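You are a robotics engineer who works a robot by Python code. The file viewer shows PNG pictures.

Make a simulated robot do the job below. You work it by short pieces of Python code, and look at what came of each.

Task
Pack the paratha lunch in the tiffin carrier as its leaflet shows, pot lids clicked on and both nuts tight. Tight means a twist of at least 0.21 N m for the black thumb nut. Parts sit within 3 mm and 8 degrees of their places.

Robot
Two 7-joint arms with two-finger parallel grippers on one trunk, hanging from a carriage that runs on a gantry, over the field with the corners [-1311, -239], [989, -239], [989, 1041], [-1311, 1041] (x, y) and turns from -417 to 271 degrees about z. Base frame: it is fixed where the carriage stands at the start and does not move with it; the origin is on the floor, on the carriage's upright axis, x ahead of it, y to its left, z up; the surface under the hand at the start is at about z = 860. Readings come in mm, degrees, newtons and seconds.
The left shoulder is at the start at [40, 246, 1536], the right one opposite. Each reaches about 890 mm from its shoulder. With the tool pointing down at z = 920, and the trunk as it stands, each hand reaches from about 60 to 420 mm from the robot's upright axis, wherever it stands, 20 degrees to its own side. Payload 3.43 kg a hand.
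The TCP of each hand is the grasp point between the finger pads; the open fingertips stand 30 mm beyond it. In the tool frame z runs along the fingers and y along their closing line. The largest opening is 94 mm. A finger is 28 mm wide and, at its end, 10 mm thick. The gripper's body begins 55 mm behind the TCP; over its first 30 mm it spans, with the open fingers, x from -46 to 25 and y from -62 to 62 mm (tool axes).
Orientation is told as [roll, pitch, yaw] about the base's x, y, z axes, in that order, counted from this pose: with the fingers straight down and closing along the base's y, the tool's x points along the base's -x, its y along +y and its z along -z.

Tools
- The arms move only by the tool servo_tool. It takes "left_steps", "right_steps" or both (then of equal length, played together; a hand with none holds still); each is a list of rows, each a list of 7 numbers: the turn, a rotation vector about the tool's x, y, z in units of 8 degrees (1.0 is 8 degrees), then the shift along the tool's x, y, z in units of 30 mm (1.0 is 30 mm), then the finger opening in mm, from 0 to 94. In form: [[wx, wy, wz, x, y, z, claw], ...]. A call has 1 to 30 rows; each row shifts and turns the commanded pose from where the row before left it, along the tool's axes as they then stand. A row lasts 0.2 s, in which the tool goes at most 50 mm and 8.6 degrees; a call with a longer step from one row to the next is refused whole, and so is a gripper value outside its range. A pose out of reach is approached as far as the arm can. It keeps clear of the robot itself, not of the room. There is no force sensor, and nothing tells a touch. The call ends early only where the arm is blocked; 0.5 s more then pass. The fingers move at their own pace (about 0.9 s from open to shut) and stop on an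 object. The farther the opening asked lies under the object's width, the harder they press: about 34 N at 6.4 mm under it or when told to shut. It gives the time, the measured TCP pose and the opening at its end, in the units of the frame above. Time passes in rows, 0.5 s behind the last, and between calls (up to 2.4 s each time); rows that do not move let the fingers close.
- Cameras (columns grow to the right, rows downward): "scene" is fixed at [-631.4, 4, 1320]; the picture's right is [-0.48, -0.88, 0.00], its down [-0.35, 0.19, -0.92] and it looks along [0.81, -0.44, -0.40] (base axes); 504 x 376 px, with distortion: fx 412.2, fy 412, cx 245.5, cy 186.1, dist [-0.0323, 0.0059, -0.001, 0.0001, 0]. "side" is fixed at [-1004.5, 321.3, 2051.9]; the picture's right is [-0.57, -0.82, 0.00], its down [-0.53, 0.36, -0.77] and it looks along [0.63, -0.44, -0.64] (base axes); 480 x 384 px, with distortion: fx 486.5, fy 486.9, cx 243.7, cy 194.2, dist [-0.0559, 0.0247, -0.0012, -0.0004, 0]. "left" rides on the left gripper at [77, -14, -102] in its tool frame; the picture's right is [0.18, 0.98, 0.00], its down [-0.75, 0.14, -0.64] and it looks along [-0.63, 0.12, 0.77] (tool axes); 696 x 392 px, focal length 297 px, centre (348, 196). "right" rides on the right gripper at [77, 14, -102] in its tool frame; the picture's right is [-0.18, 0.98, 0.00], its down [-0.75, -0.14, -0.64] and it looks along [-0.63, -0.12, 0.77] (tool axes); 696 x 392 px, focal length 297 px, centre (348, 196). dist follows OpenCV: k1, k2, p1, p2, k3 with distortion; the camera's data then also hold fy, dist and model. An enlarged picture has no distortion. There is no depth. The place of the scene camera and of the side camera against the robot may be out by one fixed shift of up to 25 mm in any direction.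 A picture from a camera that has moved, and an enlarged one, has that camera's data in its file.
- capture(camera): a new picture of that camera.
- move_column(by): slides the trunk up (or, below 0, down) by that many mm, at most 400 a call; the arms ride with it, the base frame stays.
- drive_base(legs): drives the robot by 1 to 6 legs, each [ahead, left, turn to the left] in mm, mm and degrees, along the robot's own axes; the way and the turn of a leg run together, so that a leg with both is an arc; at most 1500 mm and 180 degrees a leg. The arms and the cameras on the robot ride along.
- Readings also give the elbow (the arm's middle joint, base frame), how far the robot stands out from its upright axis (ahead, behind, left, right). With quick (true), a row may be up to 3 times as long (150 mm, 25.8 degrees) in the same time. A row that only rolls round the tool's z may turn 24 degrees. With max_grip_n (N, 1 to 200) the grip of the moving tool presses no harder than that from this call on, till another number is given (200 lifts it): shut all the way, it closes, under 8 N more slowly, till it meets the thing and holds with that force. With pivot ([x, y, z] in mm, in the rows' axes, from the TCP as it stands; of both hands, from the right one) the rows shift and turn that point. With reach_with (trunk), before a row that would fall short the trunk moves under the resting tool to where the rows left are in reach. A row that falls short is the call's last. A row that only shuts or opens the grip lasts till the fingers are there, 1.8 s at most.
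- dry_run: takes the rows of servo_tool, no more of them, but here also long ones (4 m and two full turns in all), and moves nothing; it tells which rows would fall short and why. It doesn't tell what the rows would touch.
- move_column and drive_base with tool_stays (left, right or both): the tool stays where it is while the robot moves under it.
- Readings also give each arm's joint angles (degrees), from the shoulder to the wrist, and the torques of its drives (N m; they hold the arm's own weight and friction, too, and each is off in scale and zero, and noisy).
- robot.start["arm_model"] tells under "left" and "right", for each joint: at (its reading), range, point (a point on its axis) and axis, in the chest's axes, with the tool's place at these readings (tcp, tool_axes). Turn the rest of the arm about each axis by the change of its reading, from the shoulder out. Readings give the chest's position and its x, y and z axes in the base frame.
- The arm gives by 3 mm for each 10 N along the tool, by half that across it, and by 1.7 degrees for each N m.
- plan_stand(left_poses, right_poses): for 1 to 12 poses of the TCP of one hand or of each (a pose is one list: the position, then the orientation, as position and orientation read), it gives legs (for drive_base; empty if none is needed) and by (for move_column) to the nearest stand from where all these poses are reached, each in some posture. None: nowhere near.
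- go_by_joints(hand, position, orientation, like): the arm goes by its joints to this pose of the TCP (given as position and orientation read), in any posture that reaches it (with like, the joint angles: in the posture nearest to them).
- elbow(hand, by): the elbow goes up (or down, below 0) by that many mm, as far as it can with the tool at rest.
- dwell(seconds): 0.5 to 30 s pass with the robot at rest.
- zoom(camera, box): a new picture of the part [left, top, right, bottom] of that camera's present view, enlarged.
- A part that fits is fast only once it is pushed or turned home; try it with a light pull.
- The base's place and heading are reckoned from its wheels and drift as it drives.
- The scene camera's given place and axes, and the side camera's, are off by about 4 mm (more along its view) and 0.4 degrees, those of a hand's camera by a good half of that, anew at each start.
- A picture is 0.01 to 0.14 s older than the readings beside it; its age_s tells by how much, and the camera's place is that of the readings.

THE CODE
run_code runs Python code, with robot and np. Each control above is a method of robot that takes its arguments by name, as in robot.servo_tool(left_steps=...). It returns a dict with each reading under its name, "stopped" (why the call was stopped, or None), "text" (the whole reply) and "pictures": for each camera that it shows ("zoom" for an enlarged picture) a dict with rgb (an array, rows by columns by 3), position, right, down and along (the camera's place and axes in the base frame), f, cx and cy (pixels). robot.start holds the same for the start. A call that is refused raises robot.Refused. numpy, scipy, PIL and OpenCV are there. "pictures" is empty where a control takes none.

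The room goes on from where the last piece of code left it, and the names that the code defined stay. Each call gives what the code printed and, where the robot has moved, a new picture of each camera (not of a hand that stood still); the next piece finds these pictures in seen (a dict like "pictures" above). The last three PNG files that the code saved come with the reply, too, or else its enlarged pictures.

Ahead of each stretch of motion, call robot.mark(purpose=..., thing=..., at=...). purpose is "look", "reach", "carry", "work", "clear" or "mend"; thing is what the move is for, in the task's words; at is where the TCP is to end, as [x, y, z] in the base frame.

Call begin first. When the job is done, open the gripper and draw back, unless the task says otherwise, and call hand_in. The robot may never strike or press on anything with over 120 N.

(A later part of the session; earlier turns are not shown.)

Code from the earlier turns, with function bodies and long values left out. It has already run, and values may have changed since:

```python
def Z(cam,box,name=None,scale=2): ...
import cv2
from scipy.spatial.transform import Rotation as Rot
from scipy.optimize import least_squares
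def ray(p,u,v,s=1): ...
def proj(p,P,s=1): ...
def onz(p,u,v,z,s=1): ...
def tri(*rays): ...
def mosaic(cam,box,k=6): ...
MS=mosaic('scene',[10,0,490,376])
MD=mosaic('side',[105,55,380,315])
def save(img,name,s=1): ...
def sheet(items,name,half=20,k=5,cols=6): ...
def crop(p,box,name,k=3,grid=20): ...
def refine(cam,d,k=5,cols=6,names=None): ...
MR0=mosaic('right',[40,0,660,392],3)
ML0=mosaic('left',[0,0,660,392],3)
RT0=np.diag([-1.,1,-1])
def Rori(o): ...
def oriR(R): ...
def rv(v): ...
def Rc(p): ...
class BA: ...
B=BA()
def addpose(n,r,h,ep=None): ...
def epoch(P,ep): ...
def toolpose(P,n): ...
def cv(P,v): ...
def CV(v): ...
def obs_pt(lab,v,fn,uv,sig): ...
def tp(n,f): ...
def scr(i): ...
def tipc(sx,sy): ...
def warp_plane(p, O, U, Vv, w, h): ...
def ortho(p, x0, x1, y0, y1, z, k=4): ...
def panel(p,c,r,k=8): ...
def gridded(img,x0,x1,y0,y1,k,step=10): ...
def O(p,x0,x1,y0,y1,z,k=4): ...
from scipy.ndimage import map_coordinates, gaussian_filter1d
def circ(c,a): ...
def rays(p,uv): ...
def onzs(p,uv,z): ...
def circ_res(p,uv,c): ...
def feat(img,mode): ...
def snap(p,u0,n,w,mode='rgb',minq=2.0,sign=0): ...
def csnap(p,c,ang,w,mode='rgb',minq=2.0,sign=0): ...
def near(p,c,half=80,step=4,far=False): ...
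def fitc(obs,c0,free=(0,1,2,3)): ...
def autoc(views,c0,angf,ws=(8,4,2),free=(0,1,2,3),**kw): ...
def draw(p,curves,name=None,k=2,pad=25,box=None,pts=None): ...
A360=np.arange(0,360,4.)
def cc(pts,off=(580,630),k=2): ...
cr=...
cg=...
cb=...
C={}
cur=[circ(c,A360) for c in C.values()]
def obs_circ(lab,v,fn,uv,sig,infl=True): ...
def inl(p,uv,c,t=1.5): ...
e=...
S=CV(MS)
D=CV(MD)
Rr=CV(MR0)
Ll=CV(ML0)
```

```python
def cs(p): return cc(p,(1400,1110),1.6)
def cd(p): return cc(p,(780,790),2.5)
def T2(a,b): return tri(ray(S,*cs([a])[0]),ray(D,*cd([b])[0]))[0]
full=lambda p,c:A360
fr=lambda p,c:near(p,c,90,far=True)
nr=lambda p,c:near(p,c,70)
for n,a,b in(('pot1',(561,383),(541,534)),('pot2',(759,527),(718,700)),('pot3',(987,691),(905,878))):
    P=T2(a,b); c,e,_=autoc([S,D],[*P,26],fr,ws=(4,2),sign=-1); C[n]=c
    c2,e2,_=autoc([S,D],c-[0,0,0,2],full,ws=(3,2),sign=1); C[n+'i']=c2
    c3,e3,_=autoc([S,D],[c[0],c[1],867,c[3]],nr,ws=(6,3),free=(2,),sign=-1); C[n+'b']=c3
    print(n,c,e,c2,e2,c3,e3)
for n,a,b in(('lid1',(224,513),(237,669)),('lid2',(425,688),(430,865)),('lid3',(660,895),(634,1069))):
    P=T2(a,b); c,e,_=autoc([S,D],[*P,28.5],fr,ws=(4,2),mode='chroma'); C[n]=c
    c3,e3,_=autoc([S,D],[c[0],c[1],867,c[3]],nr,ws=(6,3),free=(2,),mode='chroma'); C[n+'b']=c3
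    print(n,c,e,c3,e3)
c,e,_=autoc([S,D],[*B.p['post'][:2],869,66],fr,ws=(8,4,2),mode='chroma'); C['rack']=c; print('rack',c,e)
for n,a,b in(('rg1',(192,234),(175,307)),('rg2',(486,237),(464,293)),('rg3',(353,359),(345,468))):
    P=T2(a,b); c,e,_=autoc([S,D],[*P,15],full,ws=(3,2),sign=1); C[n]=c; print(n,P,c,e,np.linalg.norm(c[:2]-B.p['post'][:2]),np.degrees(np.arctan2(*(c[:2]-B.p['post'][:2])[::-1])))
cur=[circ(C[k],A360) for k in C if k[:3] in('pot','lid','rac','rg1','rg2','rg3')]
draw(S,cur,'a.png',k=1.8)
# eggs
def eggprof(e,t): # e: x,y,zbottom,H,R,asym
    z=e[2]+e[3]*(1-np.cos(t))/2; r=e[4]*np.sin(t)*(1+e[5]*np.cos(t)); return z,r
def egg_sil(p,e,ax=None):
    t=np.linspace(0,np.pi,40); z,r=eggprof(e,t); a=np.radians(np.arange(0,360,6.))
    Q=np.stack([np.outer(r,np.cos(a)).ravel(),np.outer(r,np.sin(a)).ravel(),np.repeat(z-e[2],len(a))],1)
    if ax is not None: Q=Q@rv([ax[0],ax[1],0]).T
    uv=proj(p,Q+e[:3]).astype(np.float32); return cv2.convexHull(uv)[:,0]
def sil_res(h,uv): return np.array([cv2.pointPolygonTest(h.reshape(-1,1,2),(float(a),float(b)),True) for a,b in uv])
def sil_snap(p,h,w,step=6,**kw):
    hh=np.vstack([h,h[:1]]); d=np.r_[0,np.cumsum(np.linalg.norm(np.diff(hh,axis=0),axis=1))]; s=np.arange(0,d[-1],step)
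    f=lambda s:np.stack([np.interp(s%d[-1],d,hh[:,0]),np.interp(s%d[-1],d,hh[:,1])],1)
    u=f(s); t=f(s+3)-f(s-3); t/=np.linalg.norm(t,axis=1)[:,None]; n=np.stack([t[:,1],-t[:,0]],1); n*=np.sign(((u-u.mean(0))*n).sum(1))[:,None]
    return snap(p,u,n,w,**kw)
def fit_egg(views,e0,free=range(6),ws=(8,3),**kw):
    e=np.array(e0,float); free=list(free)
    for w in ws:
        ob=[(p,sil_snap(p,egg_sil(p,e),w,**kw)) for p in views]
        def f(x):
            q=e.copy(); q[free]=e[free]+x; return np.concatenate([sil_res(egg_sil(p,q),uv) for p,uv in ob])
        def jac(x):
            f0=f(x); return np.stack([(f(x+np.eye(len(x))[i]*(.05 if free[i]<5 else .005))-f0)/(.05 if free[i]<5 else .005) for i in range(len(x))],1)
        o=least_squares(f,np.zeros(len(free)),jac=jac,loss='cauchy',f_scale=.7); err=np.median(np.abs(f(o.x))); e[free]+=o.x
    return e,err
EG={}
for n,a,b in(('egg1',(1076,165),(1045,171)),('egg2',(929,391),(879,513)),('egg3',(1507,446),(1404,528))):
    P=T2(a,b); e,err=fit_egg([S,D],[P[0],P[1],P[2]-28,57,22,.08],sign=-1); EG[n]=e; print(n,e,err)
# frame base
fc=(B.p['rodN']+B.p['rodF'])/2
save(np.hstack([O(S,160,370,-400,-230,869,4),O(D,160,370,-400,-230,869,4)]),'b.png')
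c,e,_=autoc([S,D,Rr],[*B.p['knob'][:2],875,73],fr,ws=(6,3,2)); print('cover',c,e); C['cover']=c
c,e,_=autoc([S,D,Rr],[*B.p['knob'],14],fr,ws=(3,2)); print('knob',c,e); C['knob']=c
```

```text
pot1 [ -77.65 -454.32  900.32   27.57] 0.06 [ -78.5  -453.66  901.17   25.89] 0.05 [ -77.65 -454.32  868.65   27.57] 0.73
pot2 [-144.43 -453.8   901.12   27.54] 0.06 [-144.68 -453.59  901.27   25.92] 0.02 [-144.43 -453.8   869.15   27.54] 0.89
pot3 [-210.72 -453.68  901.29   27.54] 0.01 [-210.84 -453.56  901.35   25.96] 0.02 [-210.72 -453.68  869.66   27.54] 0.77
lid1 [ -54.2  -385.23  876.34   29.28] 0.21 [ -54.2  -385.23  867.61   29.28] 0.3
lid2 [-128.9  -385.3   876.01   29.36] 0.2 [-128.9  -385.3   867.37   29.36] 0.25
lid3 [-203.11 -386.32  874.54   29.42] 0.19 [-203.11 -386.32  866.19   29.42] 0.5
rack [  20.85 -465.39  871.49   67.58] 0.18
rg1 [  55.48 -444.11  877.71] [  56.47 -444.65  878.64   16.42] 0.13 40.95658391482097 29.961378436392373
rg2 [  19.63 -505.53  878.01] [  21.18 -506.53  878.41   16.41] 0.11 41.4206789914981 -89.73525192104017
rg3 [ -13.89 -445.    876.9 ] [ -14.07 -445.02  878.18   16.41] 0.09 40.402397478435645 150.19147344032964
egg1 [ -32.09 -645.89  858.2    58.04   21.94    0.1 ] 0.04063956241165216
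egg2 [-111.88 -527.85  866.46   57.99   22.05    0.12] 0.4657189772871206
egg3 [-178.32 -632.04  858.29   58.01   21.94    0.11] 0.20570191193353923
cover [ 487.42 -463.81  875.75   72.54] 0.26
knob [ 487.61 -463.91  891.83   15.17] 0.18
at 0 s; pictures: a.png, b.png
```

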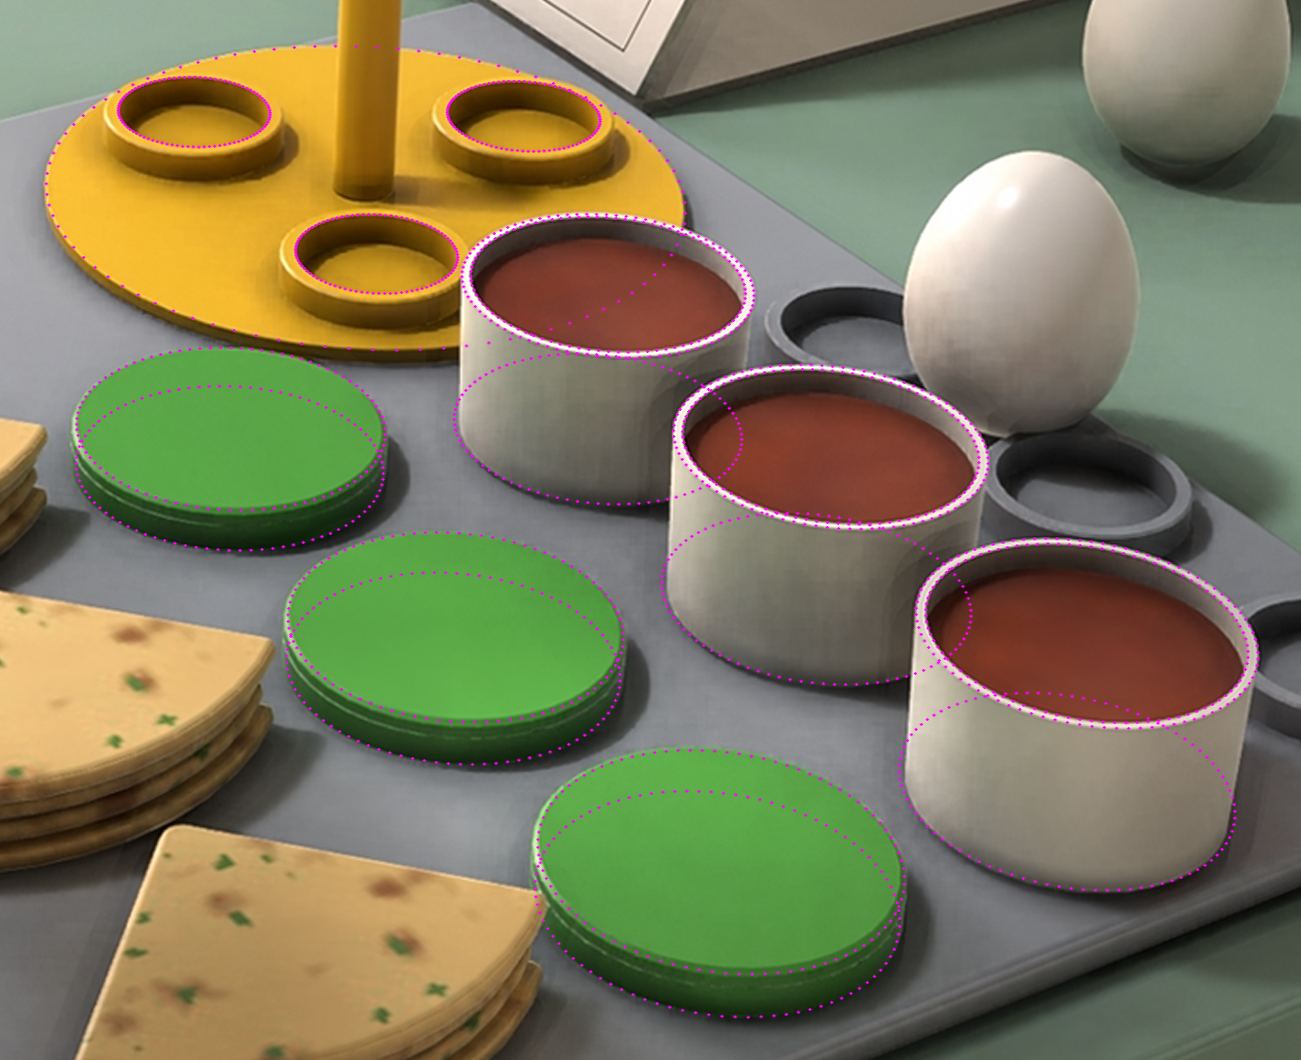

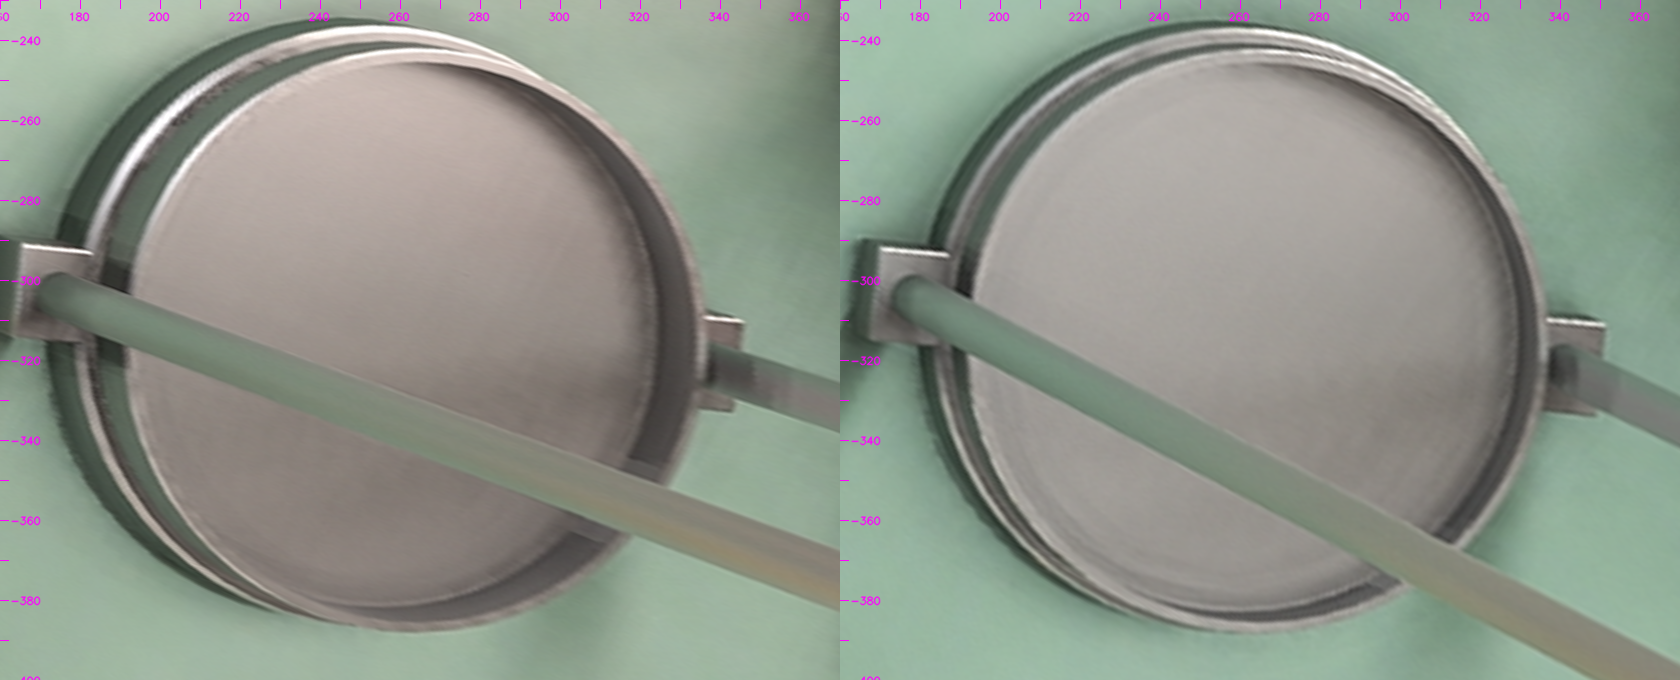

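```python
def boxedges(b,n=25):
    (x0,x1),(y0,y1),(z0,z1)=b; t=np.linspace(0,1,n)[:,None]; out=[]
    cs_=[np.array([x,y,z],float) for x in(x0,x1) for y in(y0,y1) for z in(z0,z1)]
    for i in range(8):
        for j in range(i+1,8):
            if bin(i^j).count('1')==1: out.append(cs_[i]+t*(cs_[j]-cs_[i]))
    return np.vstack(out)
def gboxes(w,hand):
    h=w/2; bx={}
    for s in(1,-1):
        f=lambda a,b:tuple(sorted((s*a,s*b)))
        bx['tip%+d'%s]=((-14,14),f(h,h+11),(0,30))
        bx['fin%+d'%s]=((-14,14),f(h,h+17),(-45,0))
        bx['blk%+d'%s]=((-15,15),f(h+4,h+18),(-68,-44))
    bx['rail']=((-25,25),(-46,46),(-76,-55))
    bx['body']=((-46,25),(-46,46),(-110,-76))
    return bx
def toolcur(t,R,w,hand): return [t+boxedges(b)@R.T for b in gboxes(w,hand).values()]
t,R=toolpose(B.p,'R0'); i1=draw(D,toolcur(t,R,96,'right'),'a.png',k=4,box=[450,0,760,340]); draw(S,toolcur(t,R,96,'right'),'b.png',k=3,box=[1020,0,1420,420])
t,R=toolpose(B.p,'L0'); draw(S,toolcur(t,R,96,'left'),'c.png',k=2.5,box=[0,60,480,600])
```

```text
at 0 s; pictures: a.png, b.png, c.png
```

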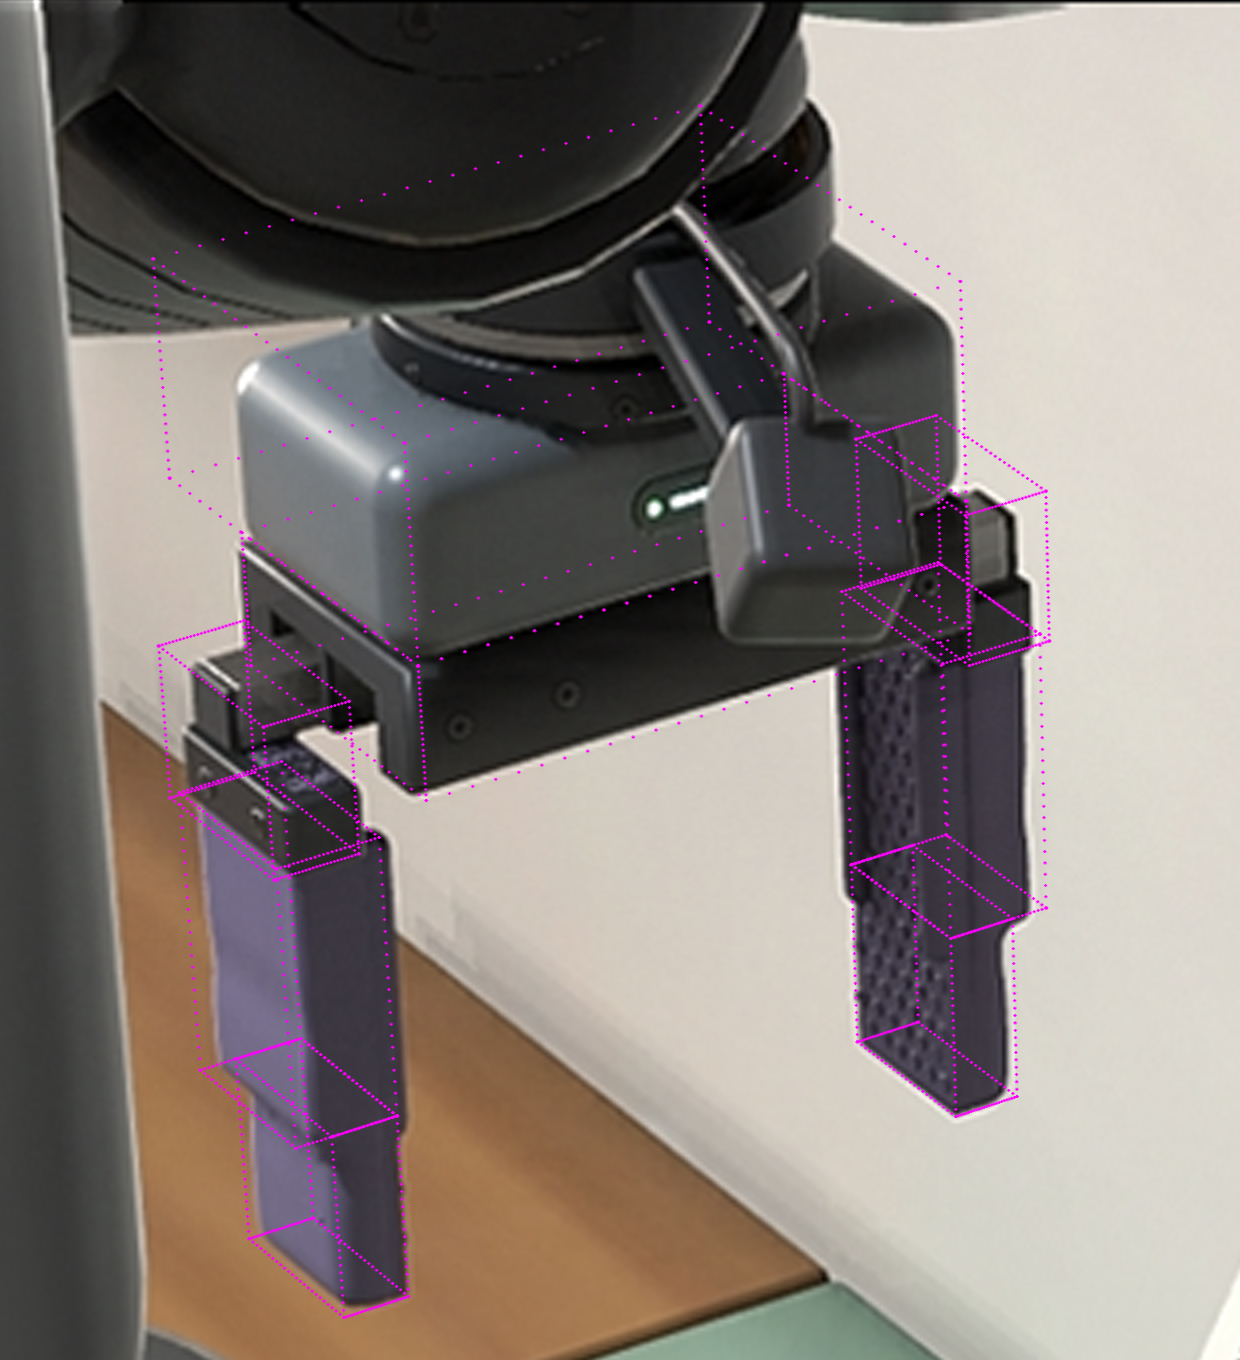

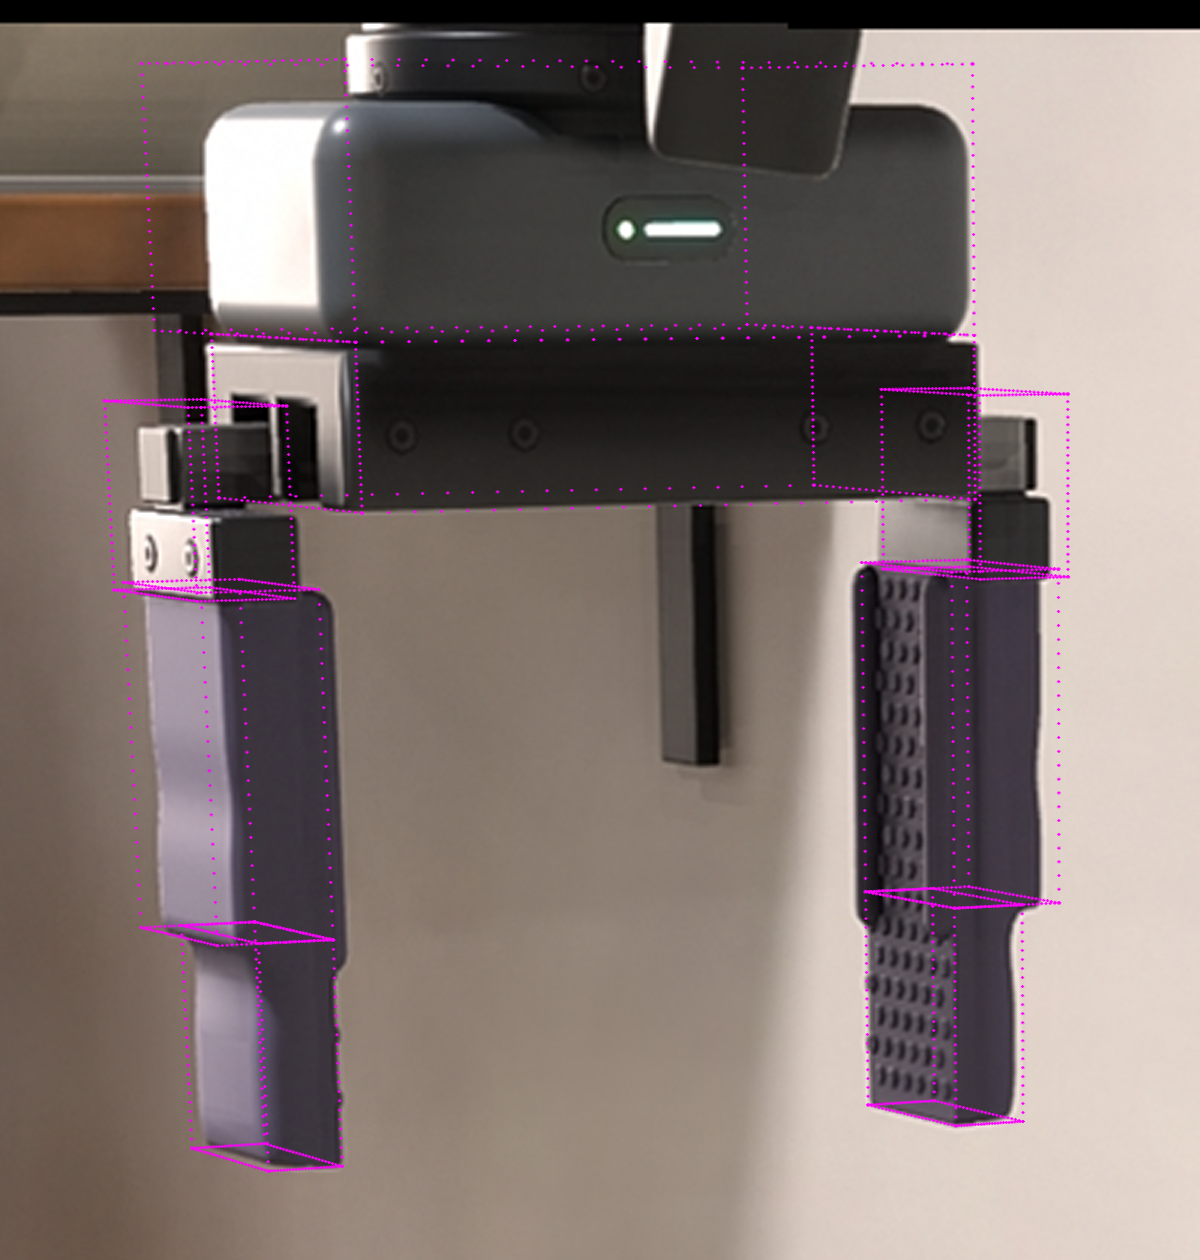

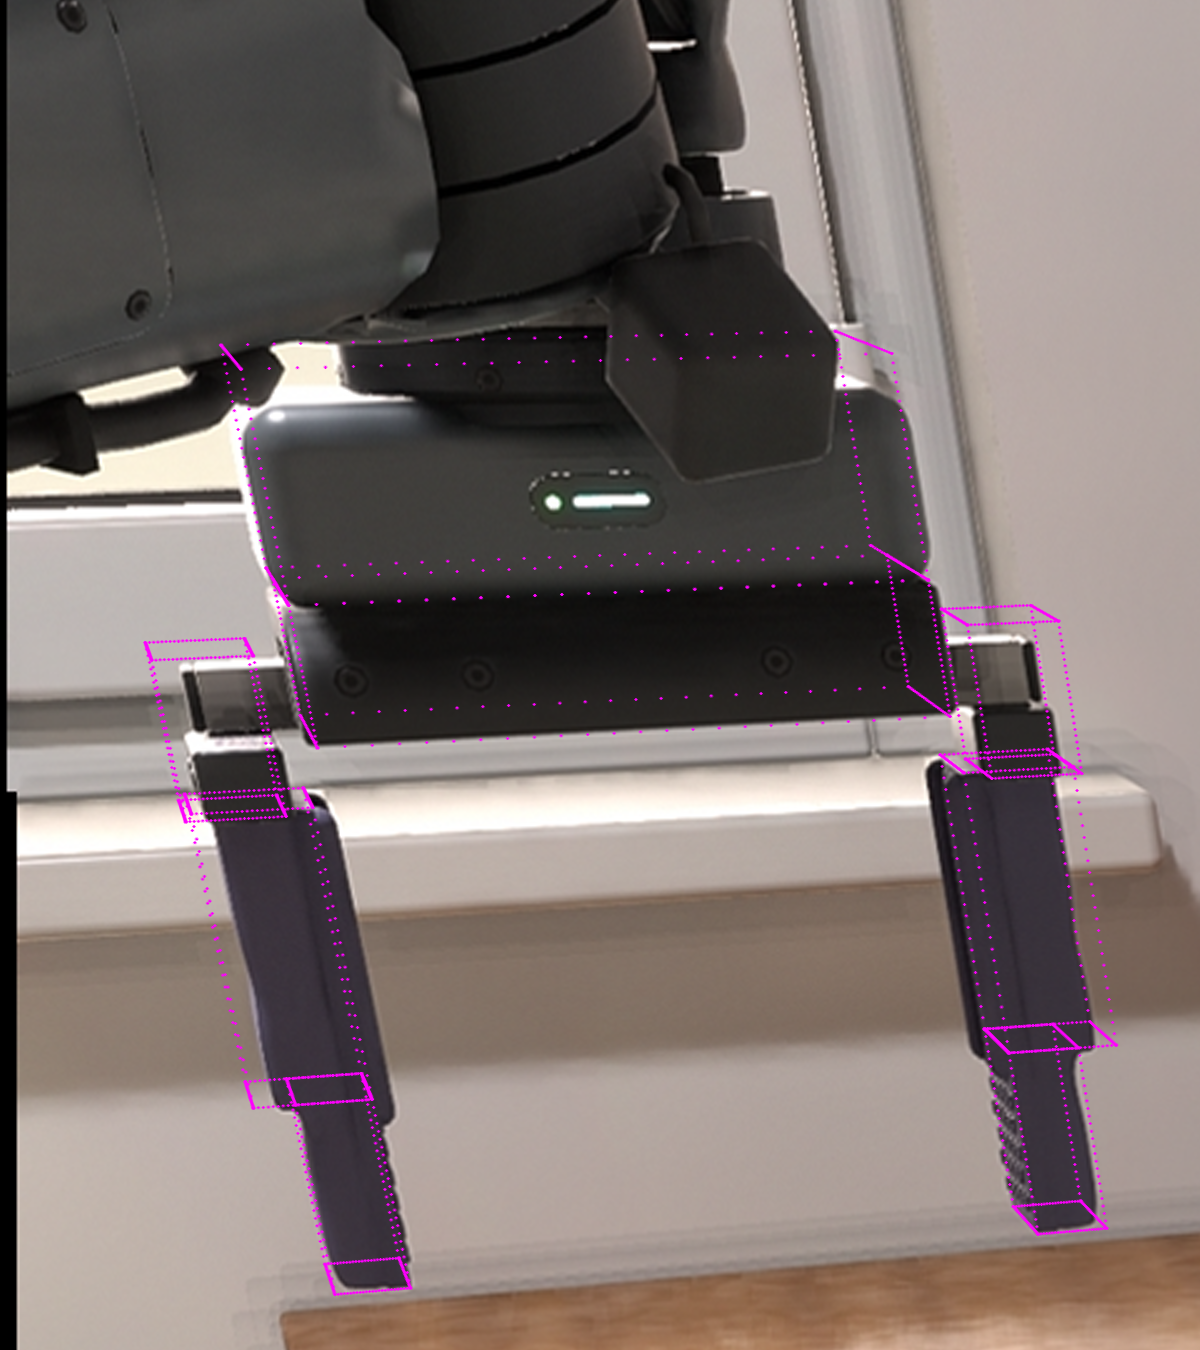

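```python
AM=robot.start['arm_model']
def rodr(a,t):
    K=np.array([[0,-a[2],a[1]],[a[2],0,-a[0]],[-a[1],a[0],0]]); return np.eye(3)+np.sin(t)*K+(1-np.cos(t))*K@K
def fk(h,q):
    m=AM[h]; R=np.eye(3); t=np.zeros(3); pts=[];axs=[]
    for i in range(7):
        a=np.array(m['axis'][i]); a=a/np.linalg.norm(a); p=np.array(m['point'][i])
        pts.append(R@p+t); axs.append(R@a)
        Ri=rodr(a,np.radians(q[i]-m['at'][i])); t=R@(p-Ri@p)+t; R=R@Ri
    return R@np.array(m['tcp'])+t,R@np.array(m['tool_axes']).T,np.array(pts),np.array(axs)
def ik(h,p,R,q0,it=60,center=.15):
    rg=np.array(AM[h]['range']); q=np.array(q0,float); mid=rg.mean(1); half=(rg[:,1]-rg[:,0])/2
    for k in range(it):
        t,Rt,pts,axs=fk(h,q)
        e=np.r_[(p-t)/300,Rot.from_matrix(R@Rt.T).as_rotvec()]
        J=np.vstack([np.cross(axs,t-pts).T/300,axs.T])
        Jp=J.T@np.linalg.inv(J@J.T+1e-4*np.eye(6))
        u=(q-mid)/half; g=-u**5*center*(k<it-8)
        dq=np.degrees(Jp@e+(np.eye(7)-Jp@J)@g); dq*=min(1,15/np.abs(dq).max())
        q=np.clip(q+dq,rg[:,0],rg[:,1])
    t,Rt,pts,axs=fk(h,q); err=np.linalg.norm(p-t)+300*np.linalg.norm(Rot.from_matrix(R@Rt.T).as_rotvec())
    return q,err,np.minimum(q-rg[:,0],rg[:,1]-q),pts
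def Rg(g,tilt=0,roll=0):
    # tool down, camera side (tool +x) toward azimuth g; tilt>0: the hand leans away from the camera side
    return rv([0,0,g-180])@RT0@rv([0,tilt,0])@rv([roll,0,0])
def inchest(p,R,st):
    Rz=rv([0,0,-st[2]]); return Rz@(np.array(p,float)-[st[0],st[1],st[3]]),Rz@R
FC=np.array([265.4,-315.8]); TH=-6.05
def pol(r,a,z): return np.array([FC[0]+r*np.cos(np.radians(a+TH)),FC[1]+r*np.sin(np.radians(a+TH)),z])
RP={'p1':([47,-307,908],90),'p4':([-192,-307,908],90),'pl1':(pol(35,45,937),-51),'pl2':(pol(35,135,937),39),'pl3':(pol(35,225,937),129),'pl4':(pol(35,315,937),219),
'pl1h':(pol(35,45,1120),-51),'pl4h':(pol(35,315,1120),219),'rack':([21,-465,935],90),'e1':([-32,-646,906],90),'e3':([-178,-632,906],90),'pot':([-211,-454,915],90),'hdl':([-14,-232,935],0),'hdl2':(pol(0,0,1130),-6),'nut':([-206,-235,900],90),'nutA':(pol(82,0,1085),90),'nutB':(pol(82,180,1085),90)}
LP={'red':([487,-226,920],180),'red2':([487,-226,920],0),'green':([661,-417,950],180),'green2':([661,-417,950],0),'blue':([654,-226,930],0),'place':(pol(71.5,90,918),174),'place2':(pol(71.5,90,918),-6),'hi':(pol(71.5,90,1150),-6),'cover':([487,-464,910],90),'cov2':(pol(0,0,1065),90)}
for st in([150,100,-90,1400],[200,60,-90,1400],[200,100,-90,1320],[200,30,-90,1450]):
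    print(st)
    for h,PP in(('right',RP),('left',LP)):
        for k,(p,g) in PP.items():
            q,err,mg,pts=ik(h,*inchest(p,Rg(g),st),[0,50,0,90,-30,-40,20] if h=='right' else [0,50,0,90,30,-40,-20])
            print('  ',h,k,np.round(q),round(err,1),round(mg.min()),'elbow dz',round(pts[3][2]-pts[5][2]))
```

```text
102.  -29. -102.    4.] 0.0 13 elbow dz -36
   right pl1 [  22.  -21.  -58.   66.   60. -100.  141.] 0.0 2 elbow dz -6
   right pl2 [  13.  -11.  -46.   85.   11. -102.   88.] 0.0 12 elbow dz -42
   right pl3 [  18.  -16.  -30.   75.  -28. -100.   22.] 0.0 7 elbow dz -24
   right pl4 [ 57. -18. -72.  41. -82. -41.  12.] 0.0 2 elbow dz 111
   right pl1h [  35.  -17.  -57.   90.   34. -115.  169.] 109.7 0 elbow dz -166
   right pl4h [ 105.  -16. -112.   73.  -69.   21.   51.] 0.0 7 elbow dz 159
   right rack [ 28.  -6.  -2.  67. -41. -97.  46.] 0.0 17 elbow dz -7
   right e1 [ 58.  -5.  -3.  17.   0. -75.   5.] 72.5 15 elbow dz 123
   right e3 [ 55.   6.   4.  21.  -0. -76.  -7.] 63.8 19 elbow dz 114
   right pot [ 28.   7.  20.  64. -53. -94.  31.] 0.0 21 elbow dz 13
   right hdl [ -12.   10.  -23.  119.   17. -105.   98.] 0.0 10 elbow dz -60
   right hdl2 [  31.  -17.  -47.   93.   20. -115.  129.] 106.9 0 elbow dz -185
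   right nut [  -8.  -11.   32.  111.  -31. -100.   -2.] 0.0 12 elbow dz -26
   right nutA [  32.  -23.  -48.   73.   19. -114.   36.] 69.2 0 elbow dz -96
   right nutB [  19.  -10.  -39.  105.    8. -115.   33.] 90.5 0 elbow dz -183
   left red [ -15.   10.    0.  116.   42. -104.   51.] 0.0 11 elbow dz -41
   left red2 [ 41.  66. -73. 113. -69. -28.  38.] 0.0 15 elbow dz 172
   left green [ 28.  16.  14.  65.  48. -99.  23.] 0.0 16 elbow dz -12
   left green2 [ 56.  51. -62.  53. -78. -16.  -5.] 0.0 6 elbow dz 142
   left blue [ 10.  79. -38. 100. -65. -15.  11.] 0.0 19 elbow dz 201
   left place [  -0.   15.  -41.  111.   47. -105.   81.] 0.0 10 elbow dz -41
   left place2 [ -11.   -1.  -15.  113.  -18. -103.  -64.] 0.0 12 elbow dz -46
   left hi [  12.   -5.  -22.  137.    0. -115.  -74.] 293.8 0 elbow dz -295
   left cover [ 25.   4.   5.  69.  19. -94. -25.] 0.0 21 elbow dz 7
   left cov2 [  11.    2.  -24.  116.   11. -115.   15.] 96.6 0 elbow dz -186
[200, 60, -90, 1400]
   right p1 [  -9.   -2.   -9.  109.  -19. -101.   27.] 0.0 14 elbow dz -37
   right p4 [ 32.  65. -58. 101. -71. -25. 114.] 0.0 13 elbow dz 170
   right pl1 [  19.   -7.  -66.   84.   59. -107.  148.] 0.0 8 elbow dz -36
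   right pl2 [   6.   -3.  -46.   99.    8. -105.   89.] 0.0 10 elbow dz -61
   right pl3 [   8.  -10.  -32.   91.  -18. -104.   11.] 0.0 11 elbow dz -51
   right pl4 [  74.   -7. -106.   72.  -72.  -11.   41.] 0.0 12 elbow dz 171
   right pl1h [  30.   -8.  -59.  106.   31. -115.  172.] 162.0 0 elbow dz -198
   right pl4h [ 107.   -6. -111.   93.  -66.   16.   60.] 0.0 17 elbow dz 178
   right rack [  18.   -6.    2.   82.  -31. -102.   30.] 0.0 13 elbow dz -36
   right e1 [ 56.  -1.  -1.  18.  -0. -74.   1.] 31.3 16 elbow dz 129
   right e3 [ 56.  10.   6.  17.  -0. -74. -11.] 32.7 15 elbow dz 132
   right pot [ 22.   6.  29.  73. -48. -98.  18.] 0.0 17 elbow dz -5
   right hdl [ -22.    9.  -13.  126.   14. -103.   91.] 0.0 12 elbow dz -48
   right hdl2 [  24.  -11.  -47.  108.   15. -115.  132.] 159.3 0 elbow dz -220
   right nut [  8.  72. -41. 110. -65. -28. 112.] 0.0 19 elbow dz 189
   right nutA [  24.  -20.  -50.   90.   12. -115.   42.] 47.0 0 elbow dz -153
   right nutB [  12.   -4.  -37.  118.    6. -115.   33.] 125.4 0 elbow dz -205
   left red [ -22.   14.  -10.  123.   46. -102.   59.] 0.0 13 elbow dz -28
   left red2 [ 44.  63. -81. 121. -70. -33.  50.] 0.0 14 elbow dz 164
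   left green [  15.   13.   12.   84.   38. -105.   38.] 0.0 10 elbow dz -48
   left green2 [ 60.  60. -79.  76. -72. -11.  13.] 0.0 12 elbow dz 167
   left blue [ -1.  81. -32. 112. -62. -20.  19.] 0.0 22 elbow dz 210
   left place [ -1. -23.  -7. 109.  84. -31. -36.] 507.3 0 elbow dz -37
   left place2 [ -12.    4.  -28.  115.  -12. -102.  -56.] 0.0 13 elbow dz -45
   left hi [  10.   -5.  -33.  139.    1. -115.  -63.] 304.0 0 elbow dz -299
   left cover [ 17.   3.  -3.  80.  27. -98. -25.] 0.0 17 elbow dz -14
   left cov2 [   9.    2.  -33.  120.   11. -115.   24.] 102.8 0 elbow dz -190
[200, 100, -90, 1320]
   right p1 [   1.   -0.  -14.  113.   -0. -114.   14.] 0.0 1 elbow dz -116
   right p4 [   8.   -6.   32.  109.  -24. -114.  -10.] 0.0 1 elbow dz -110
   right pl1 [  27.   -7.  -61.   89.   48. -115.  156.] 22.6 0 elbow dz -96
   right pl2 [  14.   -6.  -44.  101.   12. -115.   84.] 6.7 0 elbow dz -126
   right pl3 [  17.  -11.  -35.   93.    2. -113.   -5.] 0.0 2 elbow dz -115
   right pl4 [  89.   -8. -111.   75.  -70.    4.   45.] 0.0 14 elbow dz 174
   right pl1h [  40.  -15.  -50.  103.   26. -115.  172.] 239.9 0 elbow dz -246
   right pl4h [ 118.   -7. -112.   87.  -66.   29.   55.] 0.0 16 elbow dz 155
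   right rack [  27.   -6.   -0.   83.  -16. -110.   18.] 0.0 5 elbow dz -92
   right e1 [ 62.  -1.  -1.  20.  -0. -82.   1.] 40.8 18 elbow dz 82
   right e3 [ 63.  10.   5.  17.  -0. -80. -11.] 41.5 15 elbow dz 90
   right pot [  30.    5.   28.   76.  -35. -107.    7.] 0.0 8 elbow dz -63
   right hdl [ -11.    8.  -11.  130.   11. -115.   93.] 29.0 0 elbow dz -142
   right hdl2 [  36.  -18.  -39.  103.   13. -115.  129.] 237.9 0 elbow dz -262
   right nut [ 39.  77. -62. 115. -74. -18. 123.] 0.0 10 elbow dz 159
   right nutA [  35.  -23.  -44.   87.   14. -115.   37.] 108.7 0 elbow dz -189
   right nutB [  25.  -11.  -32.  115.    5. -115.   30.] 229.1 0 elbow dz -263
   left red [ -13.   18.   -9.  129.   35. -115.   71.] 17.2 0 elbow dz -113
   left red2 [  74.   63. -100.  126.  -74.  -20.   61.] 0.0 10 elbow dz 157
   left green [  23.   16.   11.   85.   27. -114.   49.] 0.0 1 elbow dz -105
   left green2 [ 83.  57. -98.  75. -75.  -0.  18.] 0.0 9 elbow dz 149
   left blue [ 25.  84. -45. 115. -74. -13.  27.] 0.0 10 elbow dz 157
   left place [   8.   14.  -48.  118.   35. -115.   99.] 22.9 0 elbow dz -116
   left place2 [  -3.    2.  -30.  119.    1. -115.  -67.] 5.3 0 elbow dz -128
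   left hi [  32.  -13.  -27.  139.    4. -115.  -67.] 500.6 0 elbow dz -355
   left cover [  25.    5.   -4.   81.   22. -107.  -20.] 0.0 8 elbow dz -71
   left cov2 [  23.   -4.  -29.  118.   10. -115.   22.] 213.0 0 elbow dz -253
[200, 30, -90, 1450]
   right p1 [-12.  -0.  -7. 105. -35. -93.  42.] 0.0 22 elbow dz 14
   right p4 [ 13.  60. -42.  97. -67. -32. 105.] 0.0 17 elbow dz 177
   right pl1 [ 12.  -9. -64.  80.  63. -98. 142.] 0.0 14 elbow dz 3
   right pl2 [  2.  -0. -49.  96.   8. -97.  91.] 0.0 18 elbow dz -15
   right pl3 [  5.  -7. -32.  88. -32. -97.  26.] 0.0 16 elbow dz -7
   right pl4 [ 59.  -5. -96.  68. -75. -28.  32.] 0.0 9 elbow dz 148
   right pl1h [  26.   -4.  -66.  106.   37. -115.  172.] 109.9 0 elbow dz -161
   right pl4h [ 100.   -7. -112.   95.  -67.    8.   63.] 0.0 16 elbow dz 185
   right rack [ 14.  -3.   1.  80. -41. -95.  40.] 0.0 20 elbow dz 4
   right e1 [ 52.  -1.  -1.  17.  -0. -69.   1.] 26.8 15 elbow dz 158
   right e3 [ 56.  10.   7.   8.  -0. -65. -12.] 27.5 6 elbow dz 182
   right pot [ 17.  10.  26.  69. -57. -89.  29.] 0.0 26 elbow dz 37
   right hdl [-28.   8. -13. 122.  18. -93.  88.] 0.0 22 elbow dz 13
   right hdl2 [  18.   -6.  -52.  109.   18. -115.  134.] 104.0 0 elbow dz -185
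   right nut [-10.  64. -25. 106. -61. -34. 100.] 0.0 23 elbow dz 196
   right nutA [  17.  -17.  -52.   91.    9. -115.   46.] 0.4 0 elbow dz -123
   right nutB [   4.   -1.  -40.  118.    4. -115.   36.] 56.5 0 elbow dz -162
   left red [-26.   5.  -6. 118.  51. -92.  47.] 0.0 23 elbow dz 23
   left red2 [ 19.  61. -61. 116. -66. -42.  37.] 0.0 18 elbow dz 165
   left green [ 12.   9.  15.  82.  44. -98.  29.] 0.0 17 elbow dz -10
   left green2 [ 43.  59. -62.  76. -70. -18.   8.] 0.0 14 elbow dz 175
   left blue [-14.  77. -26. 108. -55. -24.  12.] 0.0 29 elbow dz 234
   left place [-15. -23. -16. 101.  84. -56.  -5.] 164.4 0 elbow dz 53
   left place2 [-15.   8. -30. 110. -15. -94. -49.] 0.0 21 elbow dz 9
   left hi [  -1.    1.  -37.  139.    0. -115.  -60.] 188.8 0 elbow dz -243
   left cover [ 12.   1.   0.  79.  26. -91. -27.] 0.0 24 elbow dz 25
   left cov2 [   4.    8.  -39.  120.   17. -115.   24.] 34.1 0 elbow dz -141
at 0 s; pictures: none, as the robot has not moved
```

```python
def bfk(h,Q):
    m=AM[h]; N=len(Q); R=np.tile(np.eye(3),(N,1,1)); t=np.zeros((N,3)); pts=np.empty((N,7,3)); axs=np.empty((N,7,3))
    for i in range(7):
        a=np.array(m['axis'][i]); a=a/np.linalg.norm(a); p=np.array(m['point'][i])
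        pts[:,i]=R@p+t; axs[:,i]=R@a
        K=np.array([[0,-a[2],a[1]],[a[2],0,-a[0]],[-a[1],a[0],0]]); th=np.radians(Q[:,i]-m['at'][i])[:,None,None]
        Ri=np.eye(3)+np.sin(th)*K+(1-np.cos(th))*(K@K); t=np.einsum('nij,nj->ni',R,p-Ri@p)+t; R=R@Ri
    return R@np.array(m['tcp'])+t,R@np.array(m['tool_axes']).T,pts,axs
def bik(h,P,Rm,Q0,fix=4,it=25):
    Q=Q0.copy(); fr_=[i for i in range(7) if i!=fix]
    for k in range(it):
        t,R,pts,axs=bfk(h,Q)
        e=np.hstack([(P-t)/300,Rot.from_matrix(Rm@R.transpose(0,2,1)).as_rotvec()])
        J=np.concatenate([np.cross(axs,t[:,None]-pts)/300,axs],2).transpose(0,2,1)[:,:,fr_]
        dq=np.degrees(np.linalg.solve(J.transpose(0,2,1)@J+2e-3*np.eye(6),(J.transpose(0,2,1)@e[...,None]))[...,0])
        dq*=np.minimum(1,25/np.maximum(np.abs(dq).max(1),1e-9))[:,None]; Q[:,fr_]+=dq
    t,R,pts,axs=bfk(h,Q); err=np.linalg.norm(P-t,axis=1)+300*np.linalg.norm(Rot.from_matrix(Rm@R.transpose(0,2,1)).as_rotvec(),axis=1)
    Q[:,6]=(Q[:,6]+180)%360-180
    rg=np.array(AM[h]['range']); mg=np.minimum(Q-rg[:,0],rg[:,1]-Q); return Q,err,mg,pts
def scan(h,poses,st,q5s=np.arange(-80,81,8.)):
    P=[];Rm=[];Q=[]
    for p,R in poses:
        p,R=inchest(p,R,st)
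        for s_ in(0,1):
            for q5 in q5s:
                P.append(p);Rm.append(R);Q.append([20,60,-50,90,q5,-20,40] if s_ else [10,10,-10,90,q5,-95,40])
    Q,err,mg,pts=bik(h,np.array(P),np.array(Rm),np.array(Q,float)); n=2*len(q5s)
    return Q.reshape(-1,n,7),err.reshape(-1,n),mg.reshape(-1,n,7),pts.reshape(-1,n,7,3)
RP.update(e1=([-32,-646+8,906],90,-15),e3=([-178,-632+8,906],90,-15),hdl=([-14,-232,935],180),hdl2=(pol(0,0,1130),174))
LP={'red':([487,-226,920],0),'green':([661,-417,950],0),'blue':([654,-226,930],0),'place':(pol(71.5,90,918),-6),'hi':(pol(71.5,90,1150),-6),'cover':([487,-464,910],90),'cov2':(pol(0,0,1100),90)}
def PR(d): return [(v[0],Rg(*v[1:])) for v in d.values()]
for st in([150,-30,-90,1536],[150,-80,-90,1536],[150,-80,-90,1480],[200,-80,-90,1480],[200,-50,-110,1480],[150,-50,-70,1480]):
    print(st)
    for h,PP in(('right',RP),('left',LP)):
        Q,err,mg,pts=scan(h,PR(PP),st); out=[]
        for i,k in enumerate(PP):
            m=np.where(err[i]<2,mg[i].min(1),-99); up=pts[i,:,3,2]-pts[i,:,5,2]>60
            mu=np.where(up,m,-99); j=mu.argmax()
            out.append('%s %d/%d(q7 %d)'%(k,m.max(),mu[j],Q[i,j,6]))
        print('  ',h,' '.join(out))
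```

```text
[150, -30, -90, 1536]
   right p1 39/39(q7 74) p4 44/44(q7 112) pl1 14/14(q7 -135) pl2 21/21(q7 130) pl3 19/19(q7 85) pl4 12/12(q7 -33) pl1h 4/4(q7 -19) pl4h 7/7(q7 62) rack 28/28(q7 64) e1 26/26(q7 47) e3 34/34(q7 25) pot 36/36(q7 35) hdl 35/35(q7 -5) hdl2 10/10(q7 113) nut 43/43(q7 90) nutA 5/-3(q7 -173) nutB 12/12(q7 -159)
   left red 37/37(q7 8) green 36/36(q7 6) blue 49/49(q7 0) place 41/41(q7 -14) hi 4/4(q7 107) cover 36/36(q7 40) cov2 6/4(q7 -167)
[150, -80, -90, 1536]
   right p1 42/42(q7 84) p4 43/43(q7 102) pl1 17/17(q7 -138) pl2 24/24(q7 129) pl3 21/21(q7 40) pl4 15/15(q7 -46) pl1h 4/4(q7 -14) pl4h 5/5(q7 70) rack 29/29(q7 65) e1 41/41(q7 98) e3 44/44(q7 70) pot 36/36(q7 110) hdl 32/32(q7 31) hdl2 7/7(q7 122) nut 39/39(q7 86) nutA 8/-1(q7 -170) nutB 16/16(q7 -153)
   left red 34/34(q7 1) green 42/42(q7 11) blue 44/44(q7 0) place 37/37(q7 2) hi -1/-1(q7 121) cover 36/36(q7 113) cov2 9/9(q7 -161)
[150, -80, -90, 1480]
   right p1 30/30(q7 63) p4 32/32(q7 110) pl1 17/6(q7 -35) pl2 22/12(q7 -122) pl3 22/12(q7 146) pl4 15/9(q7 46) pl1h 3/3(q7 -7) pl4h 5/5(q7 76) rack 22/20(q7 149) e1 39/39(q7 66) e3 44/44(q7 111) pot 36/36(q7 121) hdl 21/21(q7 76) hdl2 7/7(q7 127) nut 28/28(q7 93) nutA 3/-2(q7 -162) nutB 15/15(q7 -146)
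   left red 23/23(q7 0) green 36/36(q7 12) blue 16/16(q7 -24) place 28/28(q7 0) hi -9/-9(q7 128) cover 36/36(q7 125) cov2 6/6(q7 -158)
[200, -80, -90, 1480]
   right p1 32/32(q7 68) p4 35/35(q7 101) pl1 22/12(q7 -32) pl2 22/17(q7 -116) pl3 22/20(q7 145) pl4 21/13(q7 55) pl1h 8/8(q7 -2) pl4h 12/12(q7 78) rack 23/23(q7 148) e1 40/40(q7 58) e3 44/44(q7 104) pot 36/36(q7 113) hdl 20/20(q7 47) hdl2 12/12(q7 131) nut 31/31(q7 96) nutA 4/4(q7 -158) nutB 17/17(q7 -148)
   left red 22/22(q7 -10) green 36/36(q7 19) blue 29/29(q7 10) place 30/29(q7 -60) hi -3/-3(q7 134) cover 32/32(q7 133) cov2 11/11(q7 -153)
[200, -50, -110, 1480]
   right p1 27/22(q7 149) p4 32/32(q7 114) pl1 14/4(q7 -66) pl2 21/9(q7 -143) pl3 16/9(q7 117) pl4 10/5(q7 -13) pl1h -2/-2(q7 -27) pl4h 0/0(q7 53) rack 26/26(q7 138) e1 6/6(q7 1) e3 -99/-99(q7 69) pot 29/29(q7 25) hdl 26/26(q7 57) hdl2 2/2(q7 104) nut 36/36(q7 103) nutA 2/-10(q7 -179) nutB 4/4(q7 -167)
   left red 19/19(q7 16) green 26/26(q7 28) blue 30/30(q7 18) place 26/26(q7 -85) hi -10/-10(q7 147) cover 37/37(q7 134) cov2 2/2(q7 -143)
[150, -50, -70, 1480]
   right p1 29/29(q7 86) p4 28/28(q7 115) pl1 22/20(q7 -17) pl2 22/20(q7 -106) pl3 22/17(q7 154) pl4 22/20(q7 71) pl1h 17/17(q7 7) pl4h 20/20(q7 92) rack 23/20(q7 150) e1 44/44(q7 61) e3 51/51(q7 118) pot 44/44(q7 121) hdl 17/17(q7 50) hdl2 20/20(q7 143) nut 25/25(q7 114) nutA 13/13(q7 -143) nutB 16/16(q7 -136)
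   left red 32/32(q7 30) green 28/28(q7 7) blue 36/36(q7 4) place 26/20(q7 66) hi 6/6(q7 99) cover 28/28(q7 43) cov2 4/4(q7 -166)
at 0 s; pictures: none, as the robot has not moved
```

```python
xs=np.arange(100,651,75); ys=np.arange(150,-551,-75)
for dz in(-680,-600,-520,-440,-380):
    poses=[([x,y,dz],Rg(180)) for x in xs for y in ys]
    Q,err,mg,pts=scan('right',poses,[0,0,0,0])
    m=np.where(err<2,mg[:,:,:6].min(2),-99); up=pts[:,:,3,2]-pts[:,:,5,2]>60; mu=np.where(up,m,-99); j=mu.argmax(1)
    print('dz',dz,' y:',ys)
    for a,x in enumerate(xs): print('%4d'%x,' '.join('%3d(%4d)'%(mu[a*len(ys)+b].max(),Q[a*len(ys)+b,j[a*len(ys)+b],6]) if mu[a*len(ys)+b].max()>-20 else '    .    ' for b in range(len(ys))))
```

```text
dz -680  y: [ 150   75    0  -75 -150 -225 -300 -375 -450 -525]
 100  15(  90)  29(  89)  40(  97)  50( 112)  45(  97)  32(  52)  44(  77)  47(  82)  51(  94)  54(  92)
 175  13(  90)  26(  96)  38( 104)  49( 102)  50( 104)  43(  63)  47( 107)  51(  95)  57(  89)  60(  85)
 250   9(  91)  22(  97)  34( 104)  44(  99)  47(  73)  46(  58)  48( 114)  52( 101)  52(  92)  52(  86)
 325   1(  73)  17(  88)  29( 112)  37(  85)  42(  75)  44(  62)  44( 111)  44( 100)  44( 103)  48(  95)
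 400     .       8(  71)  22(  87)  33(  96)  36(  68)  39(  56)  40( 118)  44( 107)  44(  23)  40(  -8)
 475     .         .       7(  39)  22(  76)  32(  85)  36(  56)  39(  46)  38(  24)  33( -25)     .    
 550     .         .         .         .         .         .         .         .         .         .    
 625     .         .         .         .         .         .         .         .         .         .    
dz -600  y: [ 150   75    0  -75 -150 -225 -300 -375 -450 -525]
 100  20(  88)  31( 108)  35( 123)  35(  13)  29( 135)  26(  98)  27(  85)  30(  95)  36(  90)  25(  87)
 175  17(  86)  29(  81)  34( 107)  37(  92)  34(  97)  31( 101)  32(  84)  35(  91)  40(  92)  48(  94)
 250  13(  85)  24(  78)  32(  95)  35(  85)  36(  64)  36(  57)  38( 124)  41( 109)  44(  98)  51(  97)
 325   9(  86)  20( 107)  27(  97)  31(  76)  32(  64)  36( 138)  36( 123)  36( 118)  44( 107)  44(  97)
 400   3(  82)  15( 106)  24( 154)  28(  82)  29(  61)  32( 137)  36( 125)  36( 113)  36( 102)  37(   2)
 475     .       8(  71)  20(  96)  28( 138)  29(  61)  31(  51)  35( 123)  36(  33)  39(  16)  43(   1)
 550     .         .       7(  43)  19(  63)  28(  65)  33(  56)  36(  48)  37(  20)  33( -21)     .    
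 625     .         .         .         .         .         .         .         .         .         .    
dz -520  y: [ 150   75    0  -75 -150 -225 -300 -375 -450 -525]
 100   0(-157)   4(-146)  12(-145)  12(-152)  15(   8)  11( 127)  12(  88)  12(  67)  21(  96)  30(  92)
 175   4(-169)  12(-160)  20(-157)  20(-165)  19( 175)  17( 145)  17( 115)  21( 102)  26( 104)  34( 100)
 250   5(-176)  13(-168)  20(-171)  20(-179)  22( 171)  23( 152)  24( 132)  28( 115)  33( 106)  39( 100)
 325   6( 168)  16( 179)  22(-178)  23( 174)  26( 163)  28( 149)  28( 134)  29( 125)  36( 112)  36( 101)
 400   4( 127)  15( 166)  24( 171)  26( 164)  28( 156)  28( 145)  28( 133)  28( 120)  28( 115)  32( 104)
 475   0(  73)  12( 119)  21( 160)  27( 155)  28( 148)  28( 139)  28( 129)  28( 118)  28( 107)  28(  96)
 550     .       3(  64)  15(  97)  25( 145)  28( 139)  28( 132)  28( 123)  28( 113)  33(  23)  36( -59)
 625     .         .         .      14(  40)  22(  49)  28(  41)  31(  25)  32(   3)  13( -19)     .    
dz -440  y: [ 150   75    0  -75 -150 -225 -300 -375 -450 -525]
 100  -6(-139)   1(-133)   6(-127)   7(-127)   0(-137)  -2(-176)  -1( 122)   3(  98)  10(  94)  20(  86)
 175   0(-152)   8(-145)  14(-142)  12(-149)   5(-161)   3( 172)   3( 141)   8( 117)  14( 107)  24(  95)
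 250   4(-165)  12(-159)  20(-157)  19(-163)  13(-175)  11( 165)  12( 144)  15( 127)  21( 116)  31( 104)
 325   5(-174)  15(-168)  22(-167)  20(-173)  20( 173)  20( 160)  20( 144)  20( 129)  20( 114)  20( 101)
 400   5( 171)  16( 178)  22(-178)  22( 175)  21( 166)  20( 156)  20( 144)  20( 131)  20( 119)  21( 107)
 475   0( 111)  12( 166)  22( 170)  22( 165)  22( 158)  22( 149)  22( 139)  22( 128)  22( 117)  22( 106)
 550  -5(  60)   5(  93)  18( 151)  21( 155)  22( 149)  22( 142)  22( 133)  22( 123)  22( 113)  21( 102)
 625     .         .       9(  60)  18(  79)  20( 130)  20( 124)  20( 116)  20(  48)  29(  25)  25( -25)
dz -380  y: [ 150   75    0  -75 -150 -225 -300 -375 -450 -525]
 100  -9(-132)  -1(-124)   4(-119)  -1(-115)  -9(-120) -13(-149) -12( 138)  -6( 114)   2(  99)  13(  89)
 175  -1(-144)   6(-137)  13(-134)   3(-139)  -3(-149)  -7(-171)  -6( 156)   0( 129)   7( 112)  17(  98)
 250   4(-157)  12(-152)  20(-150)  12(-157)   5(-167)   2( 175)   3( 154)   8( 134)  15( 118)  25( 106)
 325   6(-167)  15(-162)  24(-161)  21(-167)  16(-179)  14( 167)  15( 152)  12( 134)  12( 119)  33( 114)
 400   5( 178)  16(-175)  23(-173)  21(-179)  20( 169)  20( 159)  20( 147)  20( 134)  17( 121)  14( 108)
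 475   1( 155)  14( 172)  22( 175)  21( 170)  20( 159)  20( 151)  20( 140)  20( 129)  20( 118)  20( 106)
 550  -5(  91)   6( 150)  20( 157)  20( 154)  20( 149)  20( 142)  20( 133)  20( 123)  20( 112)  20( 101)
 625     .       0(  50)   9(  84)  19( 141)  20( 137)  20( 131)  20( 123)  20( 114)  19( 103)  21(  18)
at 0 s; pictures: none, as the robot has not moved
```

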